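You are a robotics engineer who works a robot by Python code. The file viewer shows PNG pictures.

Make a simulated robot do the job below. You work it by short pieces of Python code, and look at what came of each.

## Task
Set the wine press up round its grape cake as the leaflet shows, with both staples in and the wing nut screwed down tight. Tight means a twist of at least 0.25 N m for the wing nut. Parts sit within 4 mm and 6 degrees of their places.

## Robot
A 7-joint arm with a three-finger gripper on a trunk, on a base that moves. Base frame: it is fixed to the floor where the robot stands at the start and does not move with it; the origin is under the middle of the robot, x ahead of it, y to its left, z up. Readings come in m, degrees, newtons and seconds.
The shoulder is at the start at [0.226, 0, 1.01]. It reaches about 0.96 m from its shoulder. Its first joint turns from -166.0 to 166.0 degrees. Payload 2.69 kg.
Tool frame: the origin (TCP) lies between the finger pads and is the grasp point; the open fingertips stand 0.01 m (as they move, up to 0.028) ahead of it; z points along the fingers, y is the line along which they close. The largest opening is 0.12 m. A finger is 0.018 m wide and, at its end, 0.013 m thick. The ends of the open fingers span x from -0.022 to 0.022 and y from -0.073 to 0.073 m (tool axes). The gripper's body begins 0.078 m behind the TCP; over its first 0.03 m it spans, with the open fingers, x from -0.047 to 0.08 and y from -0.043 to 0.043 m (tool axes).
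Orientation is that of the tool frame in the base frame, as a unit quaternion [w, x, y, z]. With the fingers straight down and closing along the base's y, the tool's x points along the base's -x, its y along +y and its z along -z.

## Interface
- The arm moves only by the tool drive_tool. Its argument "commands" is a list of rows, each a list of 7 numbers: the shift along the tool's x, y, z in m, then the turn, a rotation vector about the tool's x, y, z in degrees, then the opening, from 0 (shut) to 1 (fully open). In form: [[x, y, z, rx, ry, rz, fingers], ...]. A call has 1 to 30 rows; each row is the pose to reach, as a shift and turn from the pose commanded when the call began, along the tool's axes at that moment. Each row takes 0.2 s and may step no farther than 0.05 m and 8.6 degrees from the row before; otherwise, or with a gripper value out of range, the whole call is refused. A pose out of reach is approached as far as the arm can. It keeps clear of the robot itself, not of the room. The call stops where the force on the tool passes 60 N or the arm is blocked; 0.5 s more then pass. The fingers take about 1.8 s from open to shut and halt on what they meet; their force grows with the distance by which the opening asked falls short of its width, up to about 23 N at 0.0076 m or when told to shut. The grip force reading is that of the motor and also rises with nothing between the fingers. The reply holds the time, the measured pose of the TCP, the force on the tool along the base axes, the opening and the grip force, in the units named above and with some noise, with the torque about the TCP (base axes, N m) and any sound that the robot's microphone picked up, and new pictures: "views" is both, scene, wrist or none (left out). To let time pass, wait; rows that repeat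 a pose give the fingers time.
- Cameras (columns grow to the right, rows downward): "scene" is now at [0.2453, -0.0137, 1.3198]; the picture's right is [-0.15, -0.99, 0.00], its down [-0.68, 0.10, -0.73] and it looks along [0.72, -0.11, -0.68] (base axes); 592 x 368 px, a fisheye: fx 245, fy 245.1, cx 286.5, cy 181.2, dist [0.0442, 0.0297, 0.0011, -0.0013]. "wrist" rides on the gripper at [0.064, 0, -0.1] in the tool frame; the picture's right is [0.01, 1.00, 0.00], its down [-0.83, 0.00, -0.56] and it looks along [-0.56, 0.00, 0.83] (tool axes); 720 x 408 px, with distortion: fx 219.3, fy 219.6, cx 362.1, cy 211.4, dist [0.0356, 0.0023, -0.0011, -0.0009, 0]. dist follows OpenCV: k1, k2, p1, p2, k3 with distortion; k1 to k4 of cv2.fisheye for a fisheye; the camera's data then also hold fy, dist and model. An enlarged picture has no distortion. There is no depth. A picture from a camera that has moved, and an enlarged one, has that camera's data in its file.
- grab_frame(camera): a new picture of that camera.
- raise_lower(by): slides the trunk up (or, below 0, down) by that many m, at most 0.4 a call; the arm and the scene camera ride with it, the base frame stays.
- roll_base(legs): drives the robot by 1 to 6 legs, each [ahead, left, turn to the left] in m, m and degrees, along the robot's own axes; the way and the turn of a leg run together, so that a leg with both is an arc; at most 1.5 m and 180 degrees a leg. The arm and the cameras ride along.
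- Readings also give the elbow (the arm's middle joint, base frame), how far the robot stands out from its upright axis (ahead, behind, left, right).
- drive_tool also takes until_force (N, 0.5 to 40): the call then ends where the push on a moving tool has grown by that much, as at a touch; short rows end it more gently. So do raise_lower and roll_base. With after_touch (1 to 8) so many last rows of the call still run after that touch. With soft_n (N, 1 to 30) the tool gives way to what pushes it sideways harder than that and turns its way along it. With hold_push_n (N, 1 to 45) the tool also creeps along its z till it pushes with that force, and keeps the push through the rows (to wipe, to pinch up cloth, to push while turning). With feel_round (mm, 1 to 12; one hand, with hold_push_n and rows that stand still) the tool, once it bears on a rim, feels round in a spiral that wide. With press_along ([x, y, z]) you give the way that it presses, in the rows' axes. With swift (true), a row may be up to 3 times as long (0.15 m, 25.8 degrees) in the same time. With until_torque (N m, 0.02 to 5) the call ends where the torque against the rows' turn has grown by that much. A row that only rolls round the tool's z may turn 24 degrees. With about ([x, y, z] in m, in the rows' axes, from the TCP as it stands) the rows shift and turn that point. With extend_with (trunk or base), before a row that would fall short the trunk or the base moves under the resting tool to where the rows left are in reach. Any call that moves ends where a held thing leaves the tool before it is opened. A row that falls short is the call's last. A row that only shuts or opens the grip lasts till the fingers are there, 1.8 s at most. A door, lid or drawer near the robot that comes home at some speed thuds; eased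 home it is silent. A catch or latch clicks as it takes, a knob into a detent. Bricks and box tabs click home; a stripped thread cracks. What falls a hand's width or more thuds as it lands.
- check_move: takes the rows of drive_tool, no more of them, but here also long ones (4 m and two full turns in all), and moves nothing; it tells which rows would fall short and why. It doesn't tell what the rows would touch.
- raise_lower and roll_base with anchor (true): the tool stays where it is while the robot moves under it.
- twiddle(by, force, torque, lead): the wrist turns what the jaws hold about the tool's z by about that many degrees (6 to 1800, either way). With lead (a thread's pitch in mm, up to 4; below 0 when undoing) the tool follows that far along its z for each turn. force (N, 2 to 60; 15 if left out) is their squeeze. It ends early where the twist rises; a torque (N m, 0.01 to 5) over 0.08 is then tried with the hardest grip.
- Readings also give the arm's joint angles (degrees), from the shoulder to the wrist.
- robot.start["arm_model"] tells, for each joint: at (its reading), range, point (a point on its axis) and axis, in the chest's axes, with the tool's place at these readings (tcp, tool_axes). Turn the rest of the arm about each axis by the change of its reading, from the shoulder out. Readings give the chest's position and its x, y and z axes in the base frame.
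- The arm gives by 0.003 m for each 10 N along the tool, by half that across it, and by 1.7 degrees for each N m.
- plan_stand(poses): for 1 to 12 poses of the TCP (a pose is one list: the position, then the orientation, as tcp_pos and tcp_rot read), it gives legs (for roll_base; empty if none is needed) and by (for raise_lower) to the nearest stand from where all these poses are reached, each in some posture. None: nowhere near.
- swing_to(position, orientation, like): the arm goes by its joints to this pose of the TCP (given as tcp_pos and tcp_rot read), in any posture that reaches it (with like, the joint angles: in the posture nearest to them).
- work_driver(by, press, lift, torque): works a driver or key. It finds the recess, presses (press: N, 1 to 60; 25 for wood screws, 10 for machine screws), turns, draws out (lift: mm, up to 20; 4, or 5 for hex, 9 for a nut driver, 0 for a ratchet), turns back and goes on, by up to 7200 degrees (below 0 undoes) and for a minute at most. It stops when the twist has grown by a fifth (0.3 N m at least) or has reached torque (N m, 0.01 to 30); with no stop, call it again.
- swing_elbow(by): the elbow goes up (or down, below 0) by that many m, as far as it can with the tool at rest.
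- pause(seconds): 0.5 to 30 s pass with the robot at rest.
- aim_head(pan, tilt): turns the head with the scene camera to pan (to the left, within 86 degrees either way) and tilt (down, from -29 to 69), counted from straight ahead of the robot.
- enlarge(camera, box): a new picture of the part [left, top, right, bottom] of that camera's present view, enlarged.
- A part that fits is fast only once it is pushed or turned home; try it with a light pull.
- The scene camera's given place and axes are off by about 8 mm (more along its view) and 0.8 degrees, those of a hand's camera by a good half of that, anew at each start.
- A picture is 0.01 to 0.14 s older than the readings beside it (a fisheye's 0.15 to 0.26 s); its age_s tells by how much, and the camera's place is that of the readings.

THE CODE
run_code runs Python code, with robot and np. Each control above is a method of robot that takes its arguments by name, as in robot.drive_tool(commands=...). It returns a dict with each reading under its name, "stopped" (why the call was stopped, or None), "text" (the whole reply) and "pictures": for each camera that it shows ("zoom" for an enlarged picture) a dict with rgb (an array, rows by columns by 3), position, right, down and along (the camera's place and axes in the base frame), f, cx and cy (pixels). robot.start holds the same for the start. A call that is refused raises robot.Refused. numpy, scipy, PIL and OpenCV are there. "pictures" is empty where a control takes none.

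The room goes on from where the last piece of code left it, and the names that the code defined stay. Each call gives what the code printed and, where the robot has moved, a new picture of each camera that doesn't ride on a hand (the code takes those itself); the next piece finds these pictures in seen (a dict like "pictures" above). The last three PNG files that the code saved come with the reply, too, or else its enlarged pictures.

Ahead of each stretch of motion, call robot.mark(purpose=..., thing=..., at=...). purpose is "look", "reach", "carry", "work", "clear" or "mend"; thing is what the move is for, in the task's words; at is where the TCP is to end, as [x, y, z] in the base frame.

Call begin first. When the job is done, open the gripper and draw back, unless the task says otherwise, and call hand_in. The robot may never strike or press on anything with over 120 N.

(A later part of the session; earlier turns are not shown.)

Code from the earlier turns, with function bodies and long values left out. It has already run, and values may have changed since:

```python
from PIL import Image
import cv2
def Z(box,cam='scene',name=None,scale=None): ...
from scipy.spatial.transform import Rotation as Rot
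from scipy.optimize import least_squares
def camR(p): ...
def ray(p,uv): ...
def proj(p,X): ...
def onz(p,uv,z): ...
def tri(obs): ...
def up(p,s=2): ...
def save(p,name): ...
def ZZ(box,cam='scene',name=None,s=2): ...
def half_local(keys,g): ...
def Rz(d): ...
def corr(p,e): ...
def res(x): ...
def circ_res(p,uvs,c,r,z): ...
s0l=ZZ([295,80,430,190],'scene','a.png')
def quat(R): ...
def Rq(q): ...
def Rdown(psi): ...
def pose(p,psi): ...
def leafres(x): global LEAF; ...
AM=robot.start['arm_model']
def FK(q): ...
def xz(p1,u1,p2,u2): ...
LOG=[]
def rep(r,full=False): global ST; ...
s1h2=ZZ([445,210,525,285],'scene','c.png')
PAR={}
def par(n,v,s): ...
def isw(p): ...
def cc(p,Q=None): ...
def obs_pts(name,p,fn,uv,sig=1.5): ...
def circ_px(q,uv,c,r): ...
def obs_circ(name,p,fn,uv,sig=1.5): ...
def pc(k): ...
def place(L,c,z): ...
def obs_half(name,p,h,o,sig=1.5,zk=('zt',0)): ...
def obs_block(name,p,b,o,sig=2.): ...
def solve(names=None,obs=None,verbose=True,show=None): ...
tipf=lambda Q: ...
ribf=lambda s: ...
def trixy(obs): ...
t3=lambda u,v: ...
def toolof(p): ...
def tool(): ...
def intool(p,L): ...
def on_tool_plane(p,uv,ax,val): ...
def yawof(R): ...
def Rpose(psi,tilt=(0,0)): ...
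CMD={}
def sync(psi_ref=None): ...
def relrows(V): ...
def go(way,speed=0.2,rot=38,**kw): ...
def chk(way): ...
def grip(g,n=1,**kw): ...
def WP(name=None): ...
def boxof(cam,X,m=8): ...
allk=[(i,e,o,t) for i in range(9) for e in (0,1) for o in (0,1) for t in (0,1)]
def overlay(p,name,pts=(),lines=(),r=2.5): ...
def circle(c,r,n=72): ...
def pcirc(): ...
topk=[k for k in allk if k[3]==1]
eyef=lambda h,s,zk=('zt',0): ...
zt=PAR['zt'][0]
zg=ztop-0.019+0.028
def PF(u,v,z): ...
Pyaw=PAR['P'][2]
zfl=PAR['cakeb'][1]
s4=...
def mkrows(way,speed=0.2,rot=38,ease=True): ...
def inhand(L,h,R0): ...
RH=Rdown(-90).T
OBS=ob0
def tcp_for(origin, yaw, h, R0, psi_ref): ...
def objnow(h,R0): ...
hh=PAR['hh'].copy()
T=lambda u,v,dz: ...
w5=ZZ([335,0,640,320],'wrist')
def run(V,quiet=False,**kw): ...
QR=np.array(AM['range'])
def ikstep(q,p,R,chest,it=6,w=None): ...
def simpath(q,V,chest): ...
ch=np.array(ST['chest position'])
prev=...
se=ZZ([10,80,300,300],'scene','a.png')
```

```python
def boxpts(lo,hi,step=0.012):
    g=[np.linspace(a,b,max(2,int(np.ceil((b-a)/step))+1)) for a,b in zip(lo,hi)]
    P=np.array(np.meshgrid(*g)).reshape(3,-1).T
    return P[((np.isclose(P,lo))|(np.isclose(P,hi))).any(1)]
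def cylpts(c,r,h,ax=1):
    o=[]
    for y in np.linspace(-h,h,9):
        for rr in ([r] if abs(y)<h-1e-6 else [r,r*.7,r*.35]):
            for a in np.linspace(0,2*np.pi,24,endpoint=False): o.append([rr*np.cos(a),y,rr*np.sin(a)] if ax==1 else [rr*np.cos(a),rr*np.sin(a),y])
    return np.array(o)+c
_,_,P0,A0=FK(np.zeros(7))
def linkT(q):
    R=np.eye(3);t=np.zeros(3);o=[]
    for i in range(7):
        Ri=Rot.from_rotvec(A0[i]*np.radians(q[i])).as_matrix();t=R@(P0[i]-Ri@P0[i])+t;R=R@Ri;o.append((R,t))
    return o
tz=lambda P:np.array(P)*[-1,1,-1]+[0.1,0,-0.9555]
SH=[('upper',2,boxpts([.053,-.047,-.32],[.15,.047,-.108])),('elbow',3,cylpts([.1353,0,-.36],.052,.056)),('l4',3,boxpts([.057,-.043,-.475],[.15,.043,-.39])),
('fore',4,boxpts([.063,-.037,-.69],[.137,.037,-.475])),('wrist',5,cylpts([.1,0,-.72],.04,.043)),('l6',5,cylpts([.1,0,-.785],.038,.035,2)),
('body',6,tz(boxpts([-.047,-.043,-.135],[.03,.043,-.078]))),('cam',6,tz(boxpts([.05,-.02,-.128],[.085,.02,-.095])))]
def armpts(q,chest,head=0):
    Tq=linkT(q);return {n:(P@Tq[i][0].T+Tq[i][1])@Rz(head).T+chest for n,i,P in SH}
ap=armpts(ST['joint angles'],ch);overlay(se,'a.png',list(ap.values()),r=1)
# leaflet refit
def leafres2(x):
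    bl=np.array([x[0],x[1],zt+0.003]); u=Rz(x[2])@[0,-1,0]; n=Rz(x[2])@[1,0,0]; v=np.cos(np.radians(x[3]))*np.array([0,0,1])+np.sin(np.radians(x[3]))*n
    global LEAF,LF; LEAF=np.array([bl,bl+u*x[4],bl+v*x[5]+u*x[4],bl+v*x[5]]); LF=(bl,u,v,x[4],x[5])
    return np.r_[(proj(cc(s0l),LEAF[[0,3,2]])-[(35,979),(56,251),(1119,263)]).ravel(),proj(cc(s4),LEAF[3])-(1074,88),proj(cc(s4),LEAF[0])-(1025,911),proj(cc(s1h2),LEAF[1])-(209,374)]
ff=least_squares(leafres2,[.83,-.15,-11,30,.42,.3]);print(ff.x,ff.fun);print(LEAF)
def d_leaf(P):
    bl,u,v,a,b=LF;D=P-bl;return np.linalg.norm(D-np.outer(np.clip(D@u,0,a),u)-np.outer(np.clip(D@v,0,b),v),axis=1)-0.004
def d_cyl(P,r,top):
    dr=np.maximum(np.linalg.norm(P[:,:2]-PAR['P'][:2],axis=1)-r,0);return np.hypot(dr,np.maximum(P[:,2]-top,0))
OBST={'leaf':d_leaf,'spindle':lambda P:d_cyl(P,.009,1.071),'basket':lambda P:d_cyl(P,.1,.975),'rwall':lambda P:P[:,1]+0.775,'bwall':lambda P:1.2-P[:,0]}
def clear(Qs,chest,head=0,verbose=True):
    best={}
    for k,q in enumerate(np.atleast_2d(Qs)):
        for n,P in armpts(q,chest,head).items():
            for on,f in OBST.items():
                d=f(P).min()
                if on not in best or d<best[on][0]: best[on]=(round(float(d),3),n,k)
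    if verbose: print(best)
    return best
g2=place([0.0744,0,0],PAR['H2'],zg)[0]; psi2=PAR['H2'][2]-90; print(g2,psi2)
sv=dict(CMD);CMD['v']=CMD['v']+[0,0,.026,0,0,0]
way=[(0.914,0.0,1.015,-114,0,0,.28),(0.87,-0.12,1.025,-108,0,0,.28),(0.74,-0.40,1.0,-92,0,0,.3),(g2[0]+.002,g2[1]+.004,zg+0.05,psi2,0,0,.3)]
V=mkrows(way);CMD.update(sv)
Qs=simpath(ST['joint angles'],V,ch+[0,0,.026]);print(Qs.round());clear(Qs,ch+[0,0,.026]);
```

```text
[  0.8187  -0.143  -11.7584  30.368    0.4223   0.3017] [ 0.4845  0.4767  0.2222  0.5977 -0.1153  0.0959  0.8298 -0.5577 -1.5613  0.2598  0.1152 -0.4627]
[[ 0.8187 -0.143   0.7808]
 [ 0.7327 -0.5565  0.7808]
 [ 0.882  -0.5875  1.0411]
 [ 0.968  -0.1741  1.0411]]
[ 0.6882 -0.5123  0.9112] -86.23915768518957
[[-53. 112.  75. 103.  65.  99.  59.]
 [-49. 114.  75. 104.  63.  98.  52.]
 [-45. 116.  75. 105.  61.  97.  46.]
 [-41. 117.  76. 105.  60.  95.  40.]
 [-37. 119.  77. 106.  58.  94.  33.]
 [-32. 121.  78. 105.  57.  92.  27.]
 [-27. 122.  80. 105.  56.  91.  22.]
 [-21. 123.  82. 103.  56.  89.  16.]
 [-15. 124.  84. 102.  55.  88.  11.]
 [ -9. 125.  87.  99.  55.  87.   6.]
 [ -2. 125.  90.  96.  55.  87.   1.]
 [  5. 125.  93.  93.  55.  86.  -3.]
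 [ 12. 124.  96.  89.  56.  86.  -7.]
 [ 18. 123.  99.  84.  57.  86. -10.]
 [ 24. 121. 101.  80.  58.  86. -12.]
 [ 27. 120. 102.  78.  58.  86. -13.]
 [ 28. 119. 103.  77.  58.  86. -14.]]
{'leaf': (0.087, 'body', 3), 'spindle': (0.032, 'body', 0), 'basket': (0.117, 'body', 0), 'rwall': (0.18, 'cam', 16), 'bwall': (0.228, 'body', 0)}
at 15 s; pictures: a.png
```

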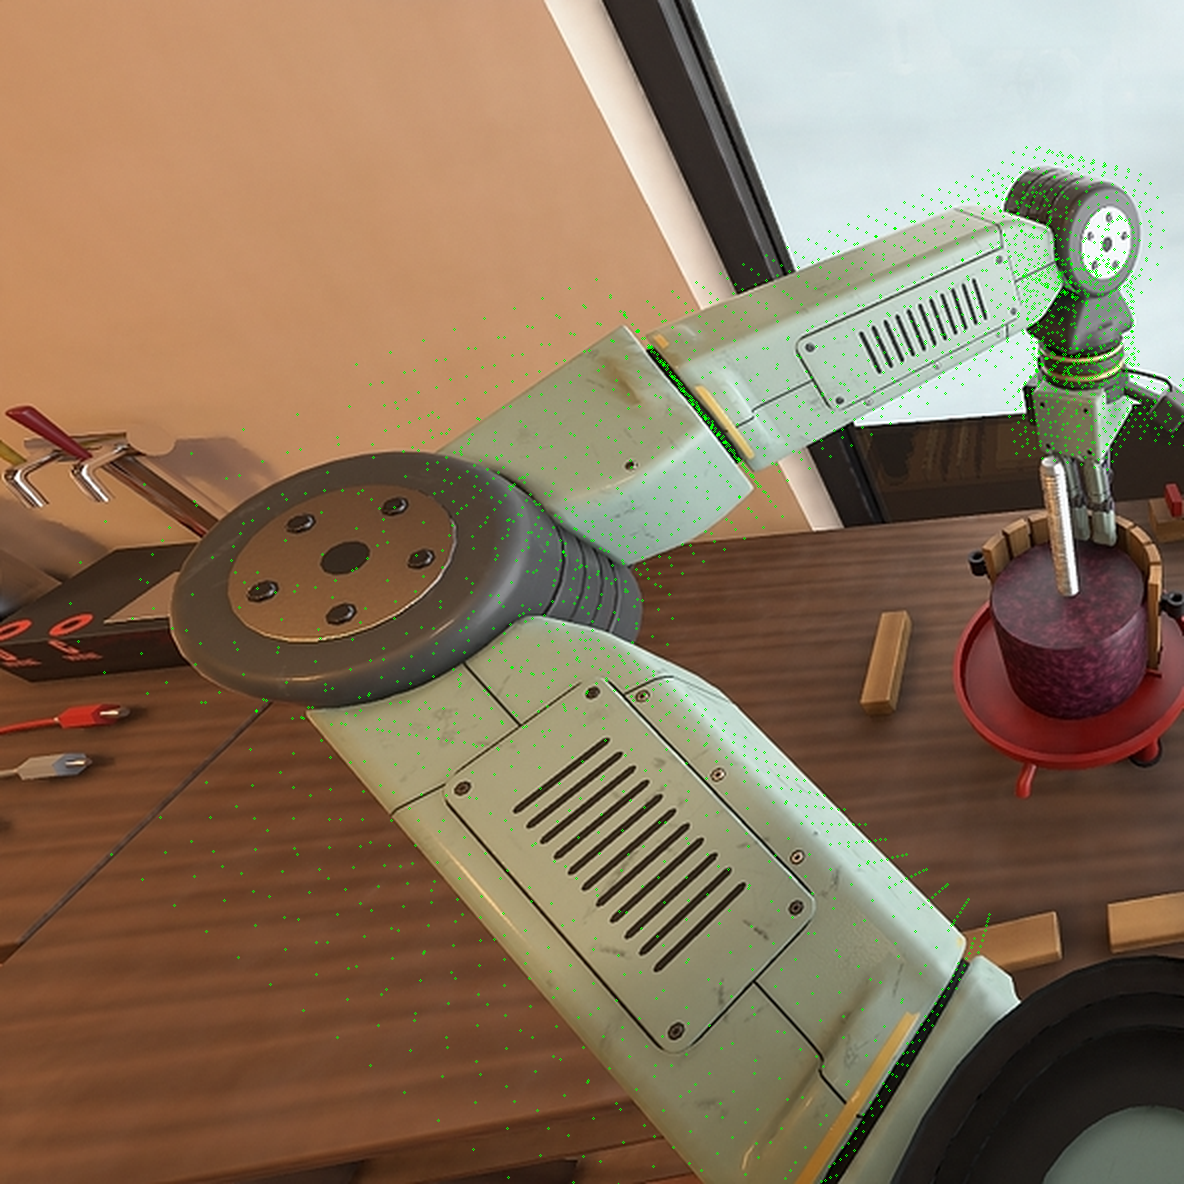

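```python
def shear(P,z0,z1,dx0,dx1):
    P=P.copy();P[:,0]+=np.interp(P[:,2],[z0,z1],[dx0,dx1]);return P
SH[0]=('upper',2,shear(boxpts([.057,-.045,-.32],[.143,.045,-.108]),-.36,-.108,.035,0))
SH[2]=('l4',3,shear(boxpts([.062,-.042,-.475],[.15,.042,-.39]),-.475,-.36,0.003,.035))
SH[3]=('fore',4,boxpts([.066,-.034,-.69],[.134,.034,-.475]));SH[4]=('wrist',5,cylpts([.1,0,-.72],.034,.041))
robot.mark(purpose='clear',thing='far basket half',at=[0.915,0.007,0.996])
r=grip(0.27)
r=robot.raise_lower(by=0.026);rep(r)
m=sync();print(m);CMD['v'][2]+=0.026
robot.mark(purpose='reach',thing='near basket half',at=[float(x) for x in g2])
r=go(way)
W6=WP();overlay(W6,'a.png',[place(half_local(topk,PAR['g']),PAR['H2'],zt)])
s6=ZZ([205,150,315,270],'scene','b.png')
```

```text
time: 15.5 | tcp_pos: [0.9144, 0.0053, 0.9705] | tcp_rot: [0.0, -0.535, 0.845, 0.0] | force: [0.9, 0.2, 0.1] | mean force: [-0.02, 0.13, -1.05] | ft_torque: [-0.03, -0.01, 0.02] | grip_width: 0.033 | gripper_force: 0.1 | joint angles: [-53.2, 110.8, 76.2, 104.4, 66.3, 97.4, 60.2] | elbow: [0.6867, 0.277, 1.1433] | joints allow a turn about the tool's z of: [110.0, -230.0] | trunk travel left (down, up): [-0.587, 0.026] | robot x, y, heading: [0.237, 0.0319, 0.1] | chest position: [0.3591, 0.0316, 1.01]
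   cmd [   0.9148    0.0071    0.9699 -115.1944   -0.0455   -0.0532] meas [   0.9146    0.0055    0.9697 -115.3131    0.1038   -0.0043]
time: 16.5 | tcp_pos: [0.9145, 0.0062, 0.9949] | tcp_rot: [0.001, -0.535, 0.845, 0.0] | force: [0.6, 1.0, 0.0] | ft_torque: [-0.03, 0.02, -0.01] | grip_width: 0.033 | gripper_force: 0.1 | joint angles: [-53.2, 110.5, 76.2, 104.6, 66.5, 97.3, 60.1] | elbow: [0.6853, 0.2789, 1.1712] | trunk travel left (down, up): [-0.613, 0.0] | robot x, y, heading: [0.237, 0.0319, 0.1] | chest position: [0.359, 0.0323, 1.0385]
[   0.9151    0.0046    0.995  -115.3304    0.0517    0.0737]
time: 20.2 | tcp_pos: [0.6919, -0.5098, 0.9603] | tcp_rot: [0.0, 0.73, -0.683, 0.001] | force: [0.5, 0.0, 0.1] | ft_torque: [-0.01, -0.01, -0.03] | grip_width: 0.0358 | gripper_force: 0.1 | joint angles: [27.2, 110.4, 91.3, 76.4, 70.0, 93.5, -17.6] | elbow: [0.7438, -0.1519, 1.1603] | joints allow a turn about the tool's z of: [190.0, -160.0] | trunk travel left (down, up): [-0.613, 0.0] | robot x, y, heading: [0.237, 0.0319, 0.1] | chest position: [0.358, 0.031, 1.0366]
   cmd [  0.6902  -0.5083   0.9612 -86.2392   0.       0.    ] meas [  0.6903  -0.5101   0.9594 -86.0614   0.1293  -0.1517]
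at 20 s; pictures: scene, a.png, b.png
```

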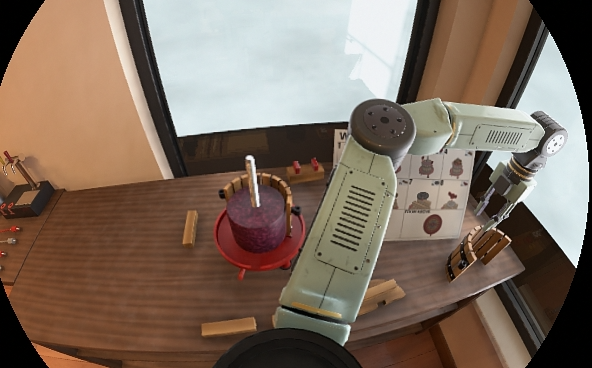

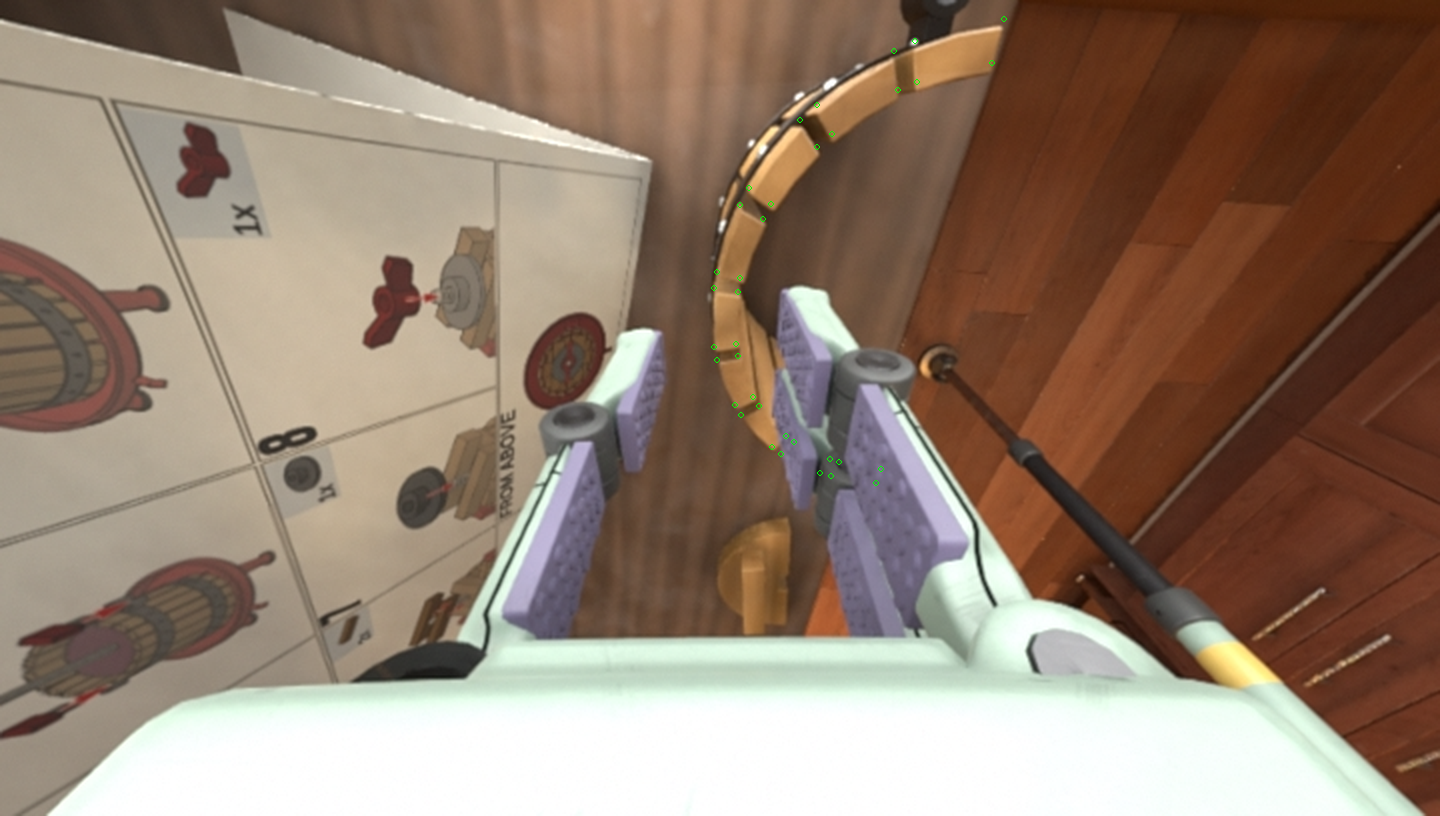

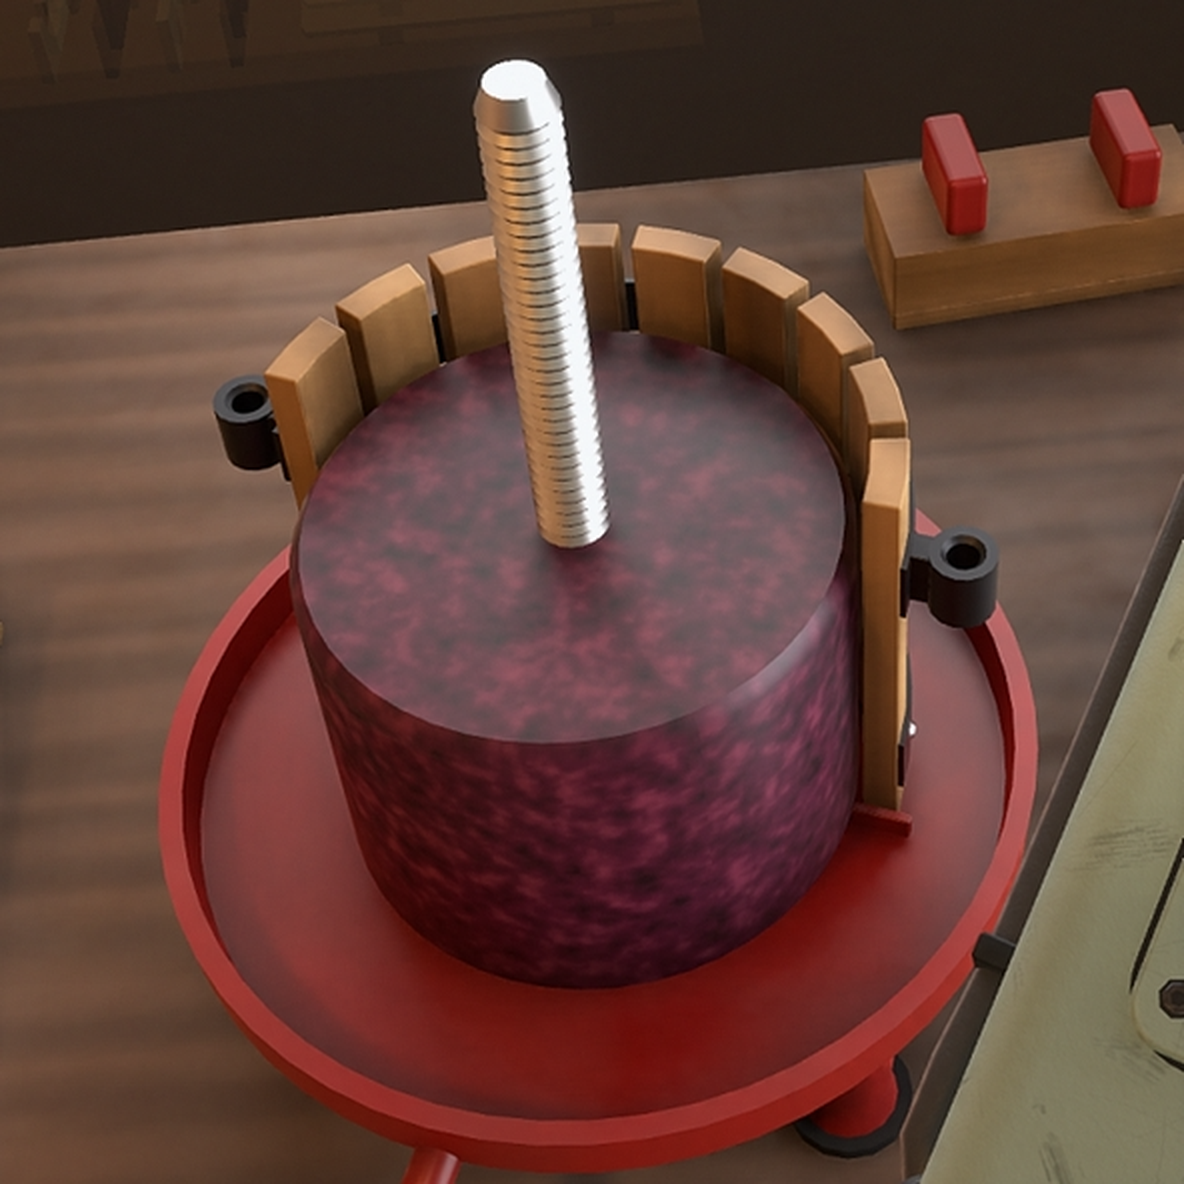

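```python
w6=ZZ([335,0,520,240],'wrist','a.png')
w6l=ZZ([255,150,310,210],'wrist','b.png')
w6m=ZZ([0,60,300,380],'wrist','c.png')
```

```text
at 20 s; pictures: a.png, b.png, c.png
```

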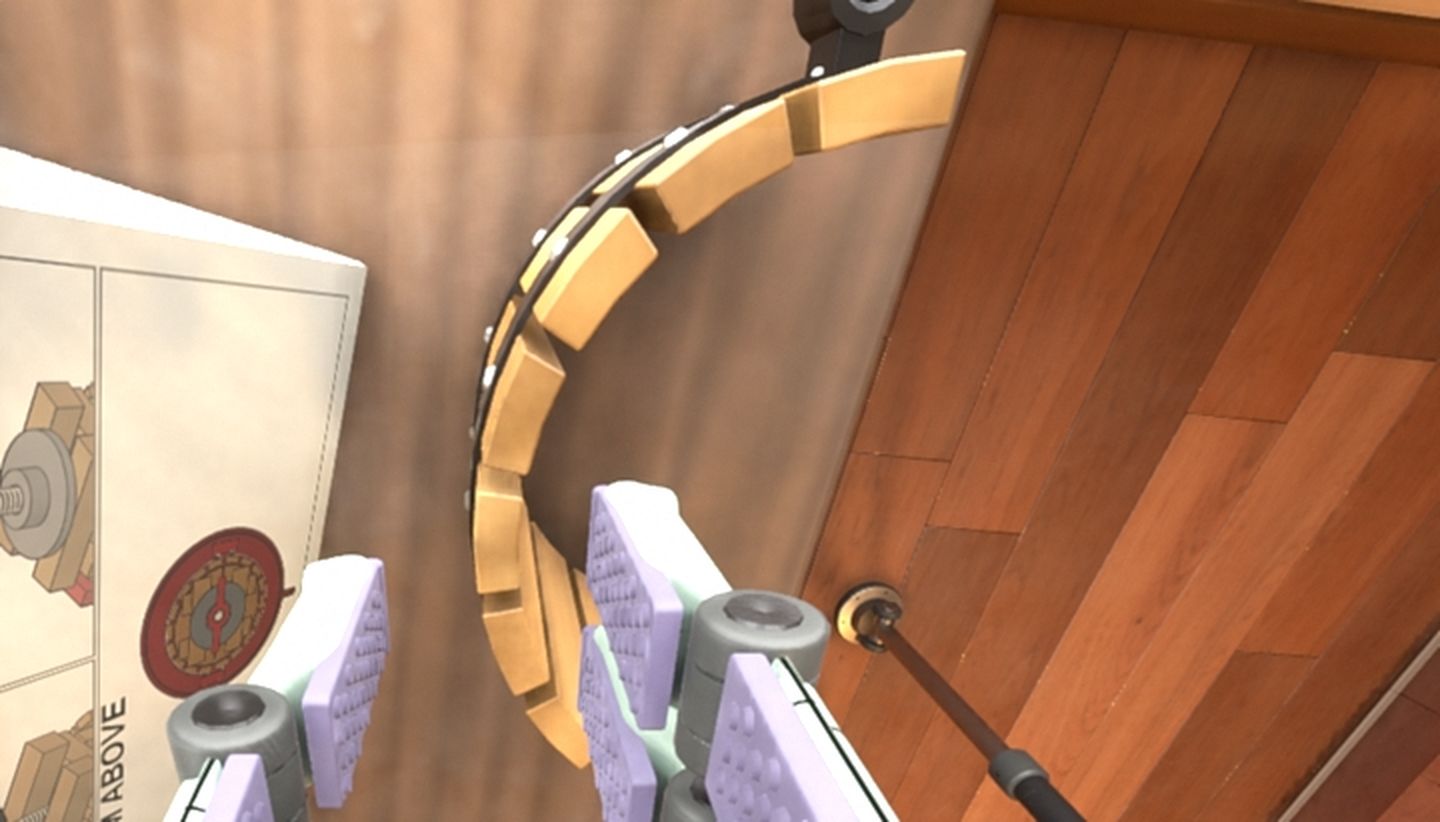

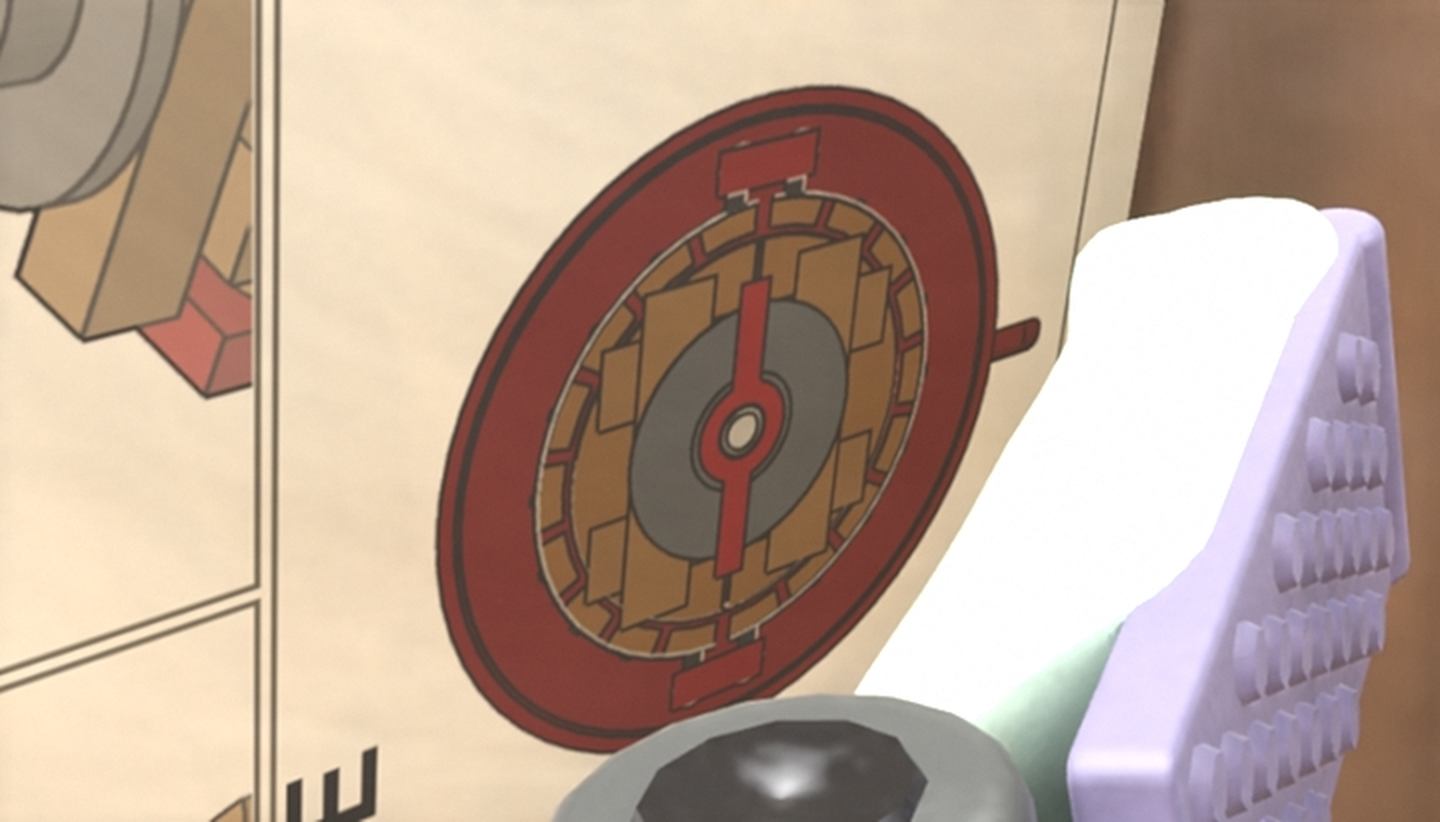

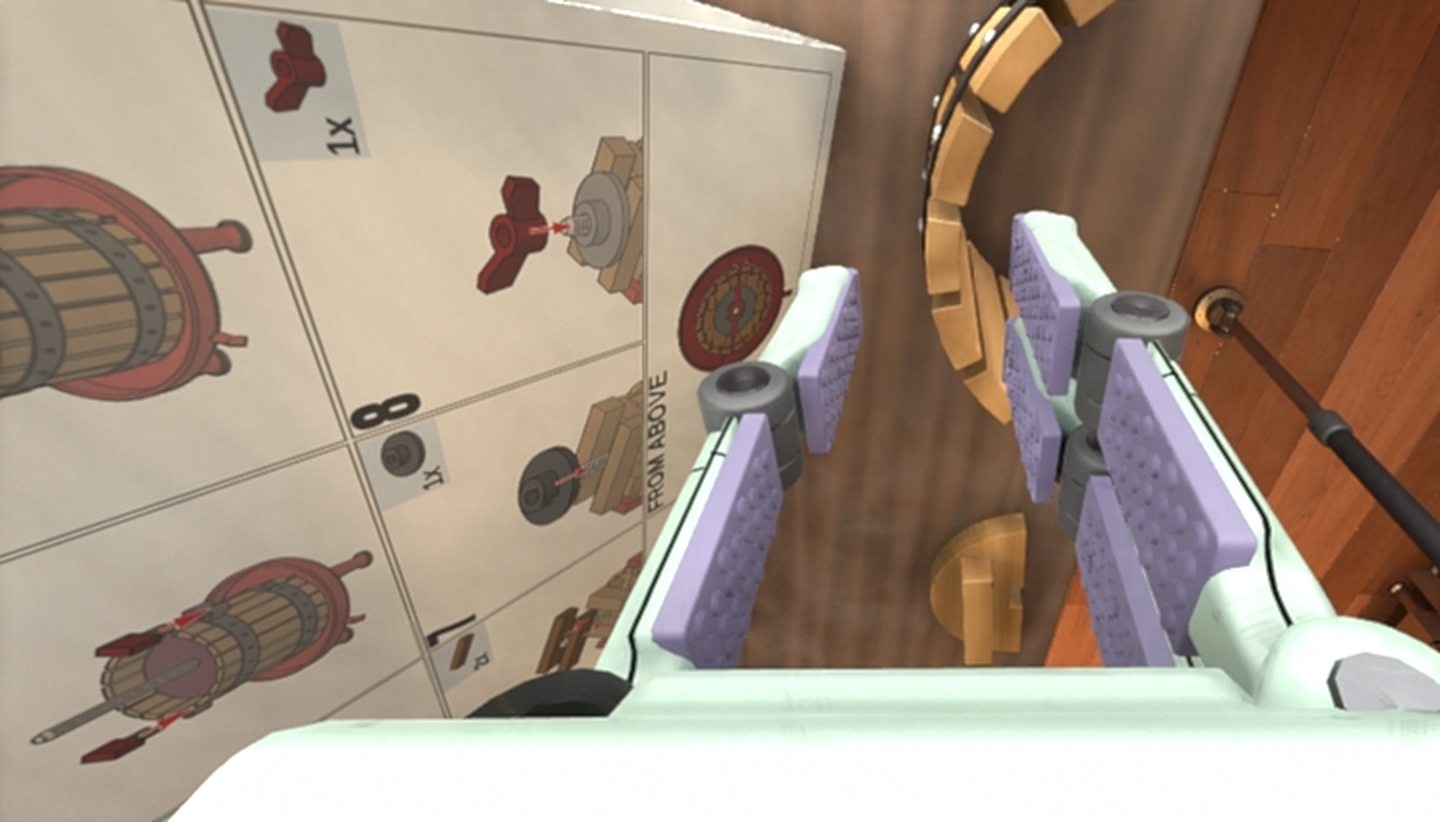

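```python
MAIN=OBS
OBS=[];par('H2b',PAR['H2'],[.01,.01,3]);par('zt2',zt,.002)
obs_half('w6',w6,'H2b',{(8,1,0,1):(948,124),(8,1,1,1):(965,50),(8,0,0,1):(821,151),(8,0,1,1):(818,83),(7,1,0,1):(793,161),(7,1,1,1):(783,98),(7,0,0,1):(679,234),(7,0,1,1):(654,185),(6,1,0,1):(657,253),(6,1,1,1):(627,208),(6,0,0,1):(579,349),(6,0,1,1):(541,321),(5,1,0,1):(564,373),(5,1,1,1):(525,349),(5,0,0,1):(526,473),(5,0,1,1):(486,463),(4,1,0,1):(521,496),(4,1,1,1):(481,490),(4,0,0,1):(518,585),(4,0,1,1):(481,589),(3,1,0,1):(521,606),(3,1,1,1):(485,611),(3,0,0,1):(549,680),(3,0,1,1):(516,694)},1.5,('zt2',0))
solve(['H2b','zt2'])
OBS=[];par('H1p',PAR['P'],[.01,.01,3]);par('zf',zfl,.003)
obs_half('s6',s6,'H1p',{(0,0,1,1):(264,373),(0,0,0,1):(296,380),(0,1,0,1):(345,330),(0,1,1,1):(320,315),(1,0,1,1):(335,303),(1,0,0,1):(360,319),(1,1,0,1):(423,283),(1,1,1,1):(407,262),(2,0,1,1):(428,255),(2,0,0,1):(441,276),(3,1,1,1):(619,224),(4,0,1,1):(641,225),(4,0,0,1):(631,247),(4,1,0,1):(703,261),(4,1,1,1):(721,240),(5,0,1,1):(739,247),(5,0,0,1):(721,267),(5,1,0,1):(783,297),(5,1,1,1):(809,280),(6,0,1,1):(824,291),(6,0,0,1):(797,308),(6,1,0,1):(841,353),(6,1,1,1):(873,341),(7,0,1,1):(882,357),(7,0,0,1):(848,367),(7,1,0,1):(868,425),(7,1,1,1):(906,420),(8,0,1,1):(908,439),(8,0,0,1):(871,440),(8,1,0,1):(863,501),(8,1,1,1):(901,508)},1.5,('zf',0))
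obs_pts('s6e',s6,eyef('H1p',(1,-1),('zf',0)),[(247,399),(963,550)],.7)
solve(['H1p','zf']);print(Rz(-Pyaw)[:2,:2]@(PAR['H1p']-PAR['P'])[:2],PAR['H1p'][2]-Pyaw)
print(proj(cc(s6),tipf(PAR)),proj(cc(s6),ribf(-1)(PAR)))
def rectify(p,o,ux,uy,size,res):
    n=np.array(size)/res;X,Y=np.meshgrid(np.arange(int(n[0])),np.arange(int(n[1])))
    P=o+X.reshape(-1,1)*res*np.array(ux)+Y.reshape(-1,1)*res*np.array(uy)
    uv=proj(cc(p),P).reshape(X.shape+(2,)).astype(np.float32)
    return cv2.remap(p['rgb'],uv[...,0],uv[...,1],cv2.INTER_CUBIC)
bl,u_,v_,a_,b_=LF
n_=np.cross(u_,v_);q=cc(w6l);d=ray(q,(743,429));cL=q['position']+d*((bl-q['position'])@n_)/(d@n_)
im=rectify(w6l,cL-0.035*u_+0.035*v_,u_,-v_,(0.07,0.07),0.00006);Image.fromarray(im).save('a.png')
```

```text
H2b [ 0.6127 -0.5157  4.0112] +- [0.0001 0.0001 0.0876]
zt2 [0.7759] +- [0.0002]
{'w6': 1.3}
H1p [  0.8494   0.0382 -25.3775] +- [0.0004 0.0001 0.0765]
zf [0.836] +- [0.0004]
{'s6': 1.0, 's6e': 1.4}
[ 0.001  -0.0006] -0.07502397374079806
[513.2909  80.6923] [908.315  819.7948]
at 20 s; pictures: a.png
```

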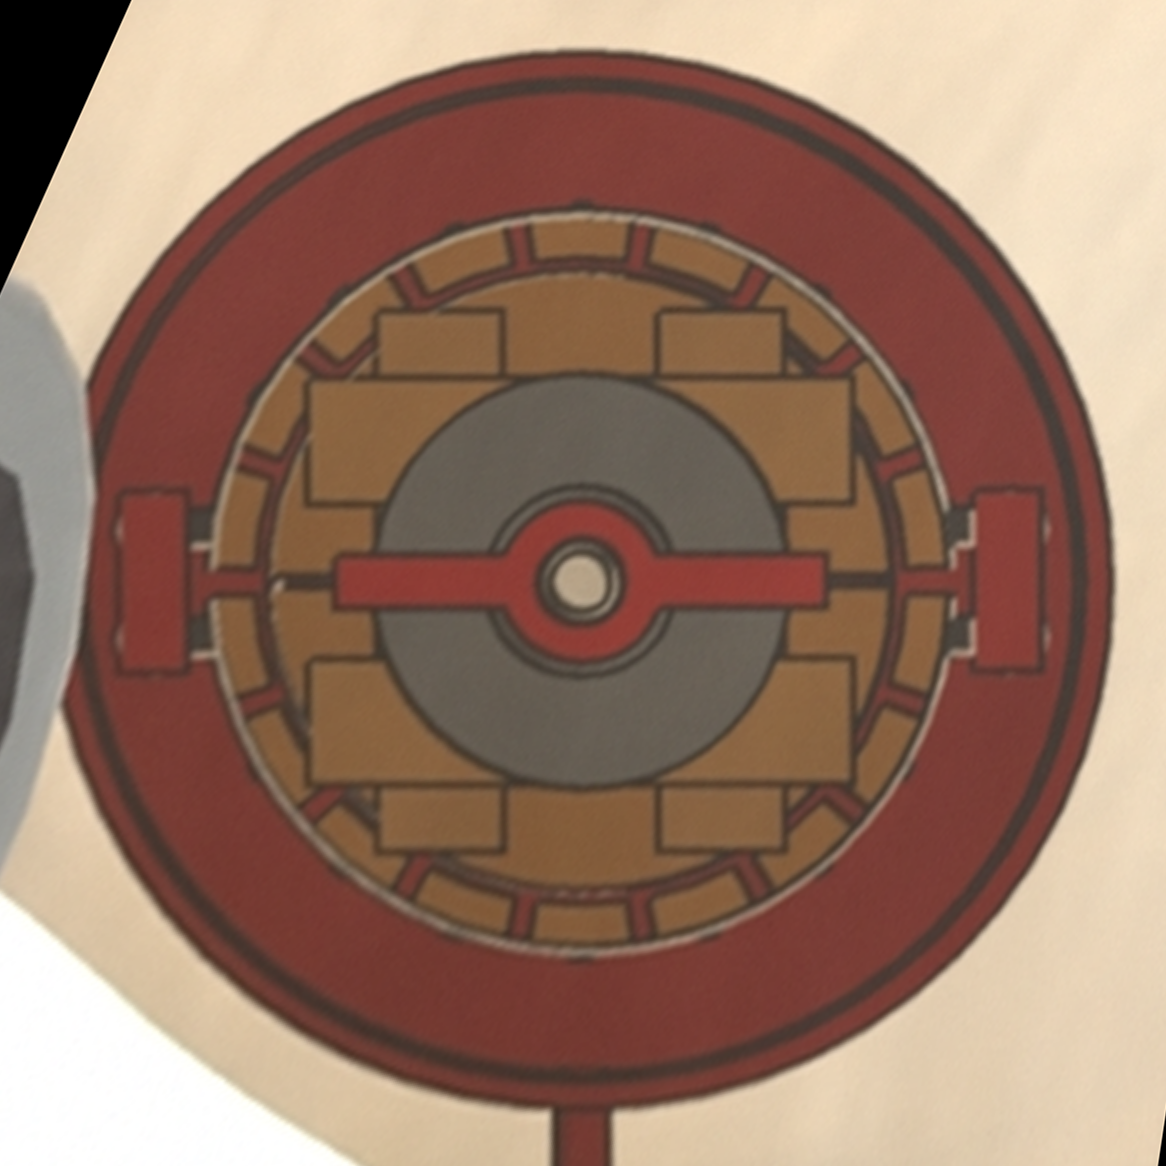

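```python
OBS=MAIN
H2m=(PAR['H2']+PAR['H2b'])/2
g2=place([0.0740,0,0],H2m,zg)[0]; psi2=H2m[2]-90
r=go([(*g2,psi2,0,0,.28)],speed=0.08)
r=grip(0)
def simpath(q,V,chest,head=0):
    out=[];Rh=Rz(-head)
    for v in V:
        p=Rh@(np.array(v[:3])-chest)+chest;R=Rh@Rpose(v[3],v[4:6])
        q=ikstep(q,p,R,chest)
        for _ in range(3):
            t,Rc,pts,axs=FK(q);J=np.r_[np.cross(axs,t-pts).T,axs.T];nv=np.linalg.svd(J)[2][-1]
            mg=15.;g=np.minimum(QR[:,1]-mg-q,0)+np.maximum(QR[:,0]+mg-q,0)
            q=ikstep(q+nv*(nv@g)*0.35,p,R,chest,3)
        out.append(q)
    return np.array(out)
def clear_obj(V,L,obst):
    best={}
    D=np.concatenate([np.linspace(V[i],V[i+1],4) for i in range(len(V)-1)])
    for k,v in enumerate(D):
        P=L@Rpose(v[3],v[4:6]).T+v[:3]
        for on,f in obst.items():
            d=f(P).min()
            if on not in best or d<best[on][0]: best[on]=(round(float(d),4),k//4)
    print(best)
HL=half_local(allk,PAR['g']);HL=np.r_[HL,HL*[1,1,.5],HL*[1,1,.25],HL*[1,1,.75],circle(PAR['eye'],.0085,8),circle(PAR['eye']*[1,-1,1],.0085,8)]
H1P=place(HL,PAR['H1p'],zfl)
from scipy.spatial import cKDTree
tr=cKDTree(H1P)
ob={'leaf':d_leaf,'spindle':OBST['spindle'],'cake':lambda P:d_cyl(P,.069,.936),'h1':lambda P:tr.query(P)[0]}
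T2=lambda u,v,dz:(*tcp_for(PF(u,v,zfl+dz),Pyaw+180,hh,RH,65),0)
way=[(g2[0],g2[1]+.006,zg+.04,psi2,0,0,0),(0.69,-0.38,1.0,-58,0,0,0),(0.685,-0.15,1.07,0,0,0,0),(0.685,0.0,1.09,42,0,0,0),(0.715,0.085,1.085,61,0,0,0),T2(-0.03,-0.0007,0.085),T2(-0.018,-0.0007,0.035)]
V=mkrows(way);ch=np.array(ST['chest position']);Qs=simpath(ST['joint angles'],V,ch);print(Qs.round());clear(Qs,ch);clear_obj(V,inhand(HL,hh,RH),ob);r=chk(way)
```

```text
time: 21.8 | tcp_pos: [0.6874, -0.514, 0.9114] | tcp_rot: [0.0, 0.73, -0.683, 0.003] | force: [-0.4, -0.1, 1.1] | ft_torque: [0.01, 0.01, 0.01] | grip_width: 0.0329 | gripper_force: 0.2 | joint angles: [27.1, 107.0, 93.9, 79.1, 72.8, 89.4, -19.2] | elbow: [0.7498, -0.1545, 1.1389] | joints allow a turn about the tool's z of: [190.0, -160.0] | trunk travel left (down, up): [-0.613, 0.0] | robot x, y, heading: [0.237, 0.0319, 0.1] | chest position: [0.358, 0.0311, 1.0366]
   cmd [  0.6872  -0.5114   0.9112 -86.114    0.       0.    ] meas [  0.6873  -0.5142   0.9112 -86.2093  -0.036   -0.186 ]
time: 22.8 | tcp_pos: [0.6871, -0.5143, 0.9111] | tcp_rot: [-0.001, 0.731, -0.683, 0.003] | force: [-0.9, -0.1, -0.4] | mean force: [-0.17, 0.22, -0.19] | ft_torque: [0.03, 0.03, 0.01] | grip_width: 0.0135 | gripper_force: 23.3 | joint angles: [27.2, 107.0, 93.9, 79.1, 72.8, 89.4, -19.3] | elbow: [0.7507, -0.1586, 1.1397] | joints allow a turn about the tool's z of: [190.0, -160.0] | trunk travel left (down, up): [-0.613, 0.0] | robot x, y, heading: [0.237, 0.0319, 0.1] | chest position: [0.358, 0.0311, 1.0366]
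   cmd [  0.6872  -0.5114   0.9112 -86.114    0.       0.    ] meas [  0.687   -0.5144   0.911  -86.1805  -0.028   -0.1849]
[[  27.  108.   93.   79.   71.   91.  -19.]
 [  24.  111.   90.   80.   70.   94.  -21.]
 [  19.  112.   87.   87.   68.   94.  -30.]
 [  13.  113.   84.   93.   67.   95.  -39.]
 [   8.  113.   81.   98.   66.   95.  -47.]
 [   4.  113.   77.  103.   65.   97.  -55.]
 [  -1.  113.   74.  107.   63.   98.  -63.]
 [  -6.  113.   70.  111.   62.   99.  -71.]
 [ -11.  112.   66.  114.   60.  101.  -78.]
 [ -15.  112.   63.  117.   57.  102.  -85.]
 [ -20.  112.   60.  120.   55.  103.  -91.]
 [ -26.  113.   57.  122.   52.  103.  -96.]
 [ -31.  113.   54.  124.   50.  104. -101.]
 [ -37.  113.   51.  126.   48.  104. -106.]
 [ -43.  113.   49.  127.   46.  105. -110.]
 [ -48.  113.   47.  128.   44.  105. -113.]
 [ -54.  113.   45.  129.   42.  106. -116.]
 [ -61.  112.   43.  129.   41.  106. -119.]
 [ -67.  112.   42.  130.   40.  107. -120.]
 [ -75.  111.   42.  130.   41.  107. -120.]
 [ -82.  111.   44.  129.   43.  108. -118.]
 [ -85.  112.   48.  126.   46.  107. -119.]
 [ -82.  112.   54.  125.   51.  103. -120.]
 [ -81.  110.   58.  127.   54.  101. -120.]
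 [ -80.  109.   61.  129.   56.   99. -121.]
 [ -80.  109.   62.  129.   57.   98. -121.]]
{'leaf': (0.115, 'body', 0), 'spindle': (0.041, 'body', 25), 'basket': (0.107, 'body', 25), 'rwall': (0.179, 'cam', 0), 'bwall': (0.343, 'elbow', 7)}
{'leaf': (0.0434, 0), 'spindle': (0.0346, 18), 'cake': (0.005, 24), 'h1': (0.0249, 24)}
26 every row is in reach
at 23 s; pictures: scene
```

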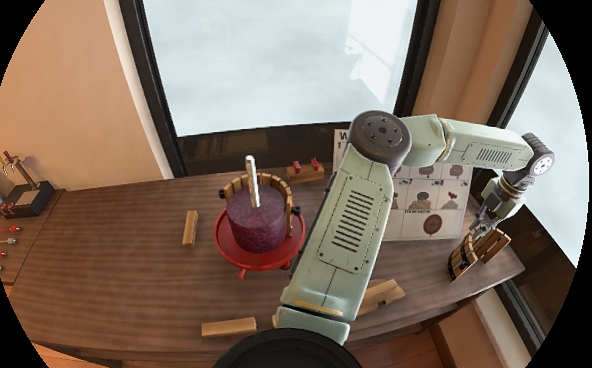

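```python
way=way[:-2]+[T2(-0.04,-0.0007,0.085),T2(-0.028,-0.0007,0.035)]
robot.mark(purpose='carry',thing='near basket half',at=[float(x) for x in T2(0,0,0)[:3]])
r=go(way)
print(objnow(hh,RH))
s7=ZZ([195,150,315,290],'scene','b.png'); w7=ZZ([335,0,640,320],'wrist');overlay(w7,'c.png',[place(half_local(topk,PAR['g']),PAR['H1p'],zfl)],pcirc())
W7=WP('a.png')
```

```text
time: 28.4 | tcp_pos: [0.7554, 0.0819, 1.0045] | tcp_rot: [-0.002, 0.844, 0.537, -0.002] | force: [-0.2, 0.6, -3.6] | ft_torque: [0.07, 0.03, -0.01] | grip_width: 0.0135 | gripper_force: 22.7 | joint angles: [-80.1, 105.9, 59.5, 130.7, 57.4, 101.2, -123.0] | elbow: [0.5477, 0.3645, 1.1521] | joints allow a turn about the tool's z of: [300.0, -30.0] | trunk travel left (down, up): [-0.613, 0.0] | robot x, y, heading: [0.237, 0.0319, 0.1] | chest position: [0.3582, 0.0311, 1.0363]
   cmd [ 0.7569  0.0824  1.004  64.8056  0.0455  0.0532] meas [ 0.7562  0.0825  1.0023 64.7863 -0.1227  0.3293]
(array([-0.029 , -0.0015,  0.8681]), np.float64(179.9804851164331), array([0.1777, 0.2701]))
at 28 s; pictures: scene, b.png, c.png, a.png
```

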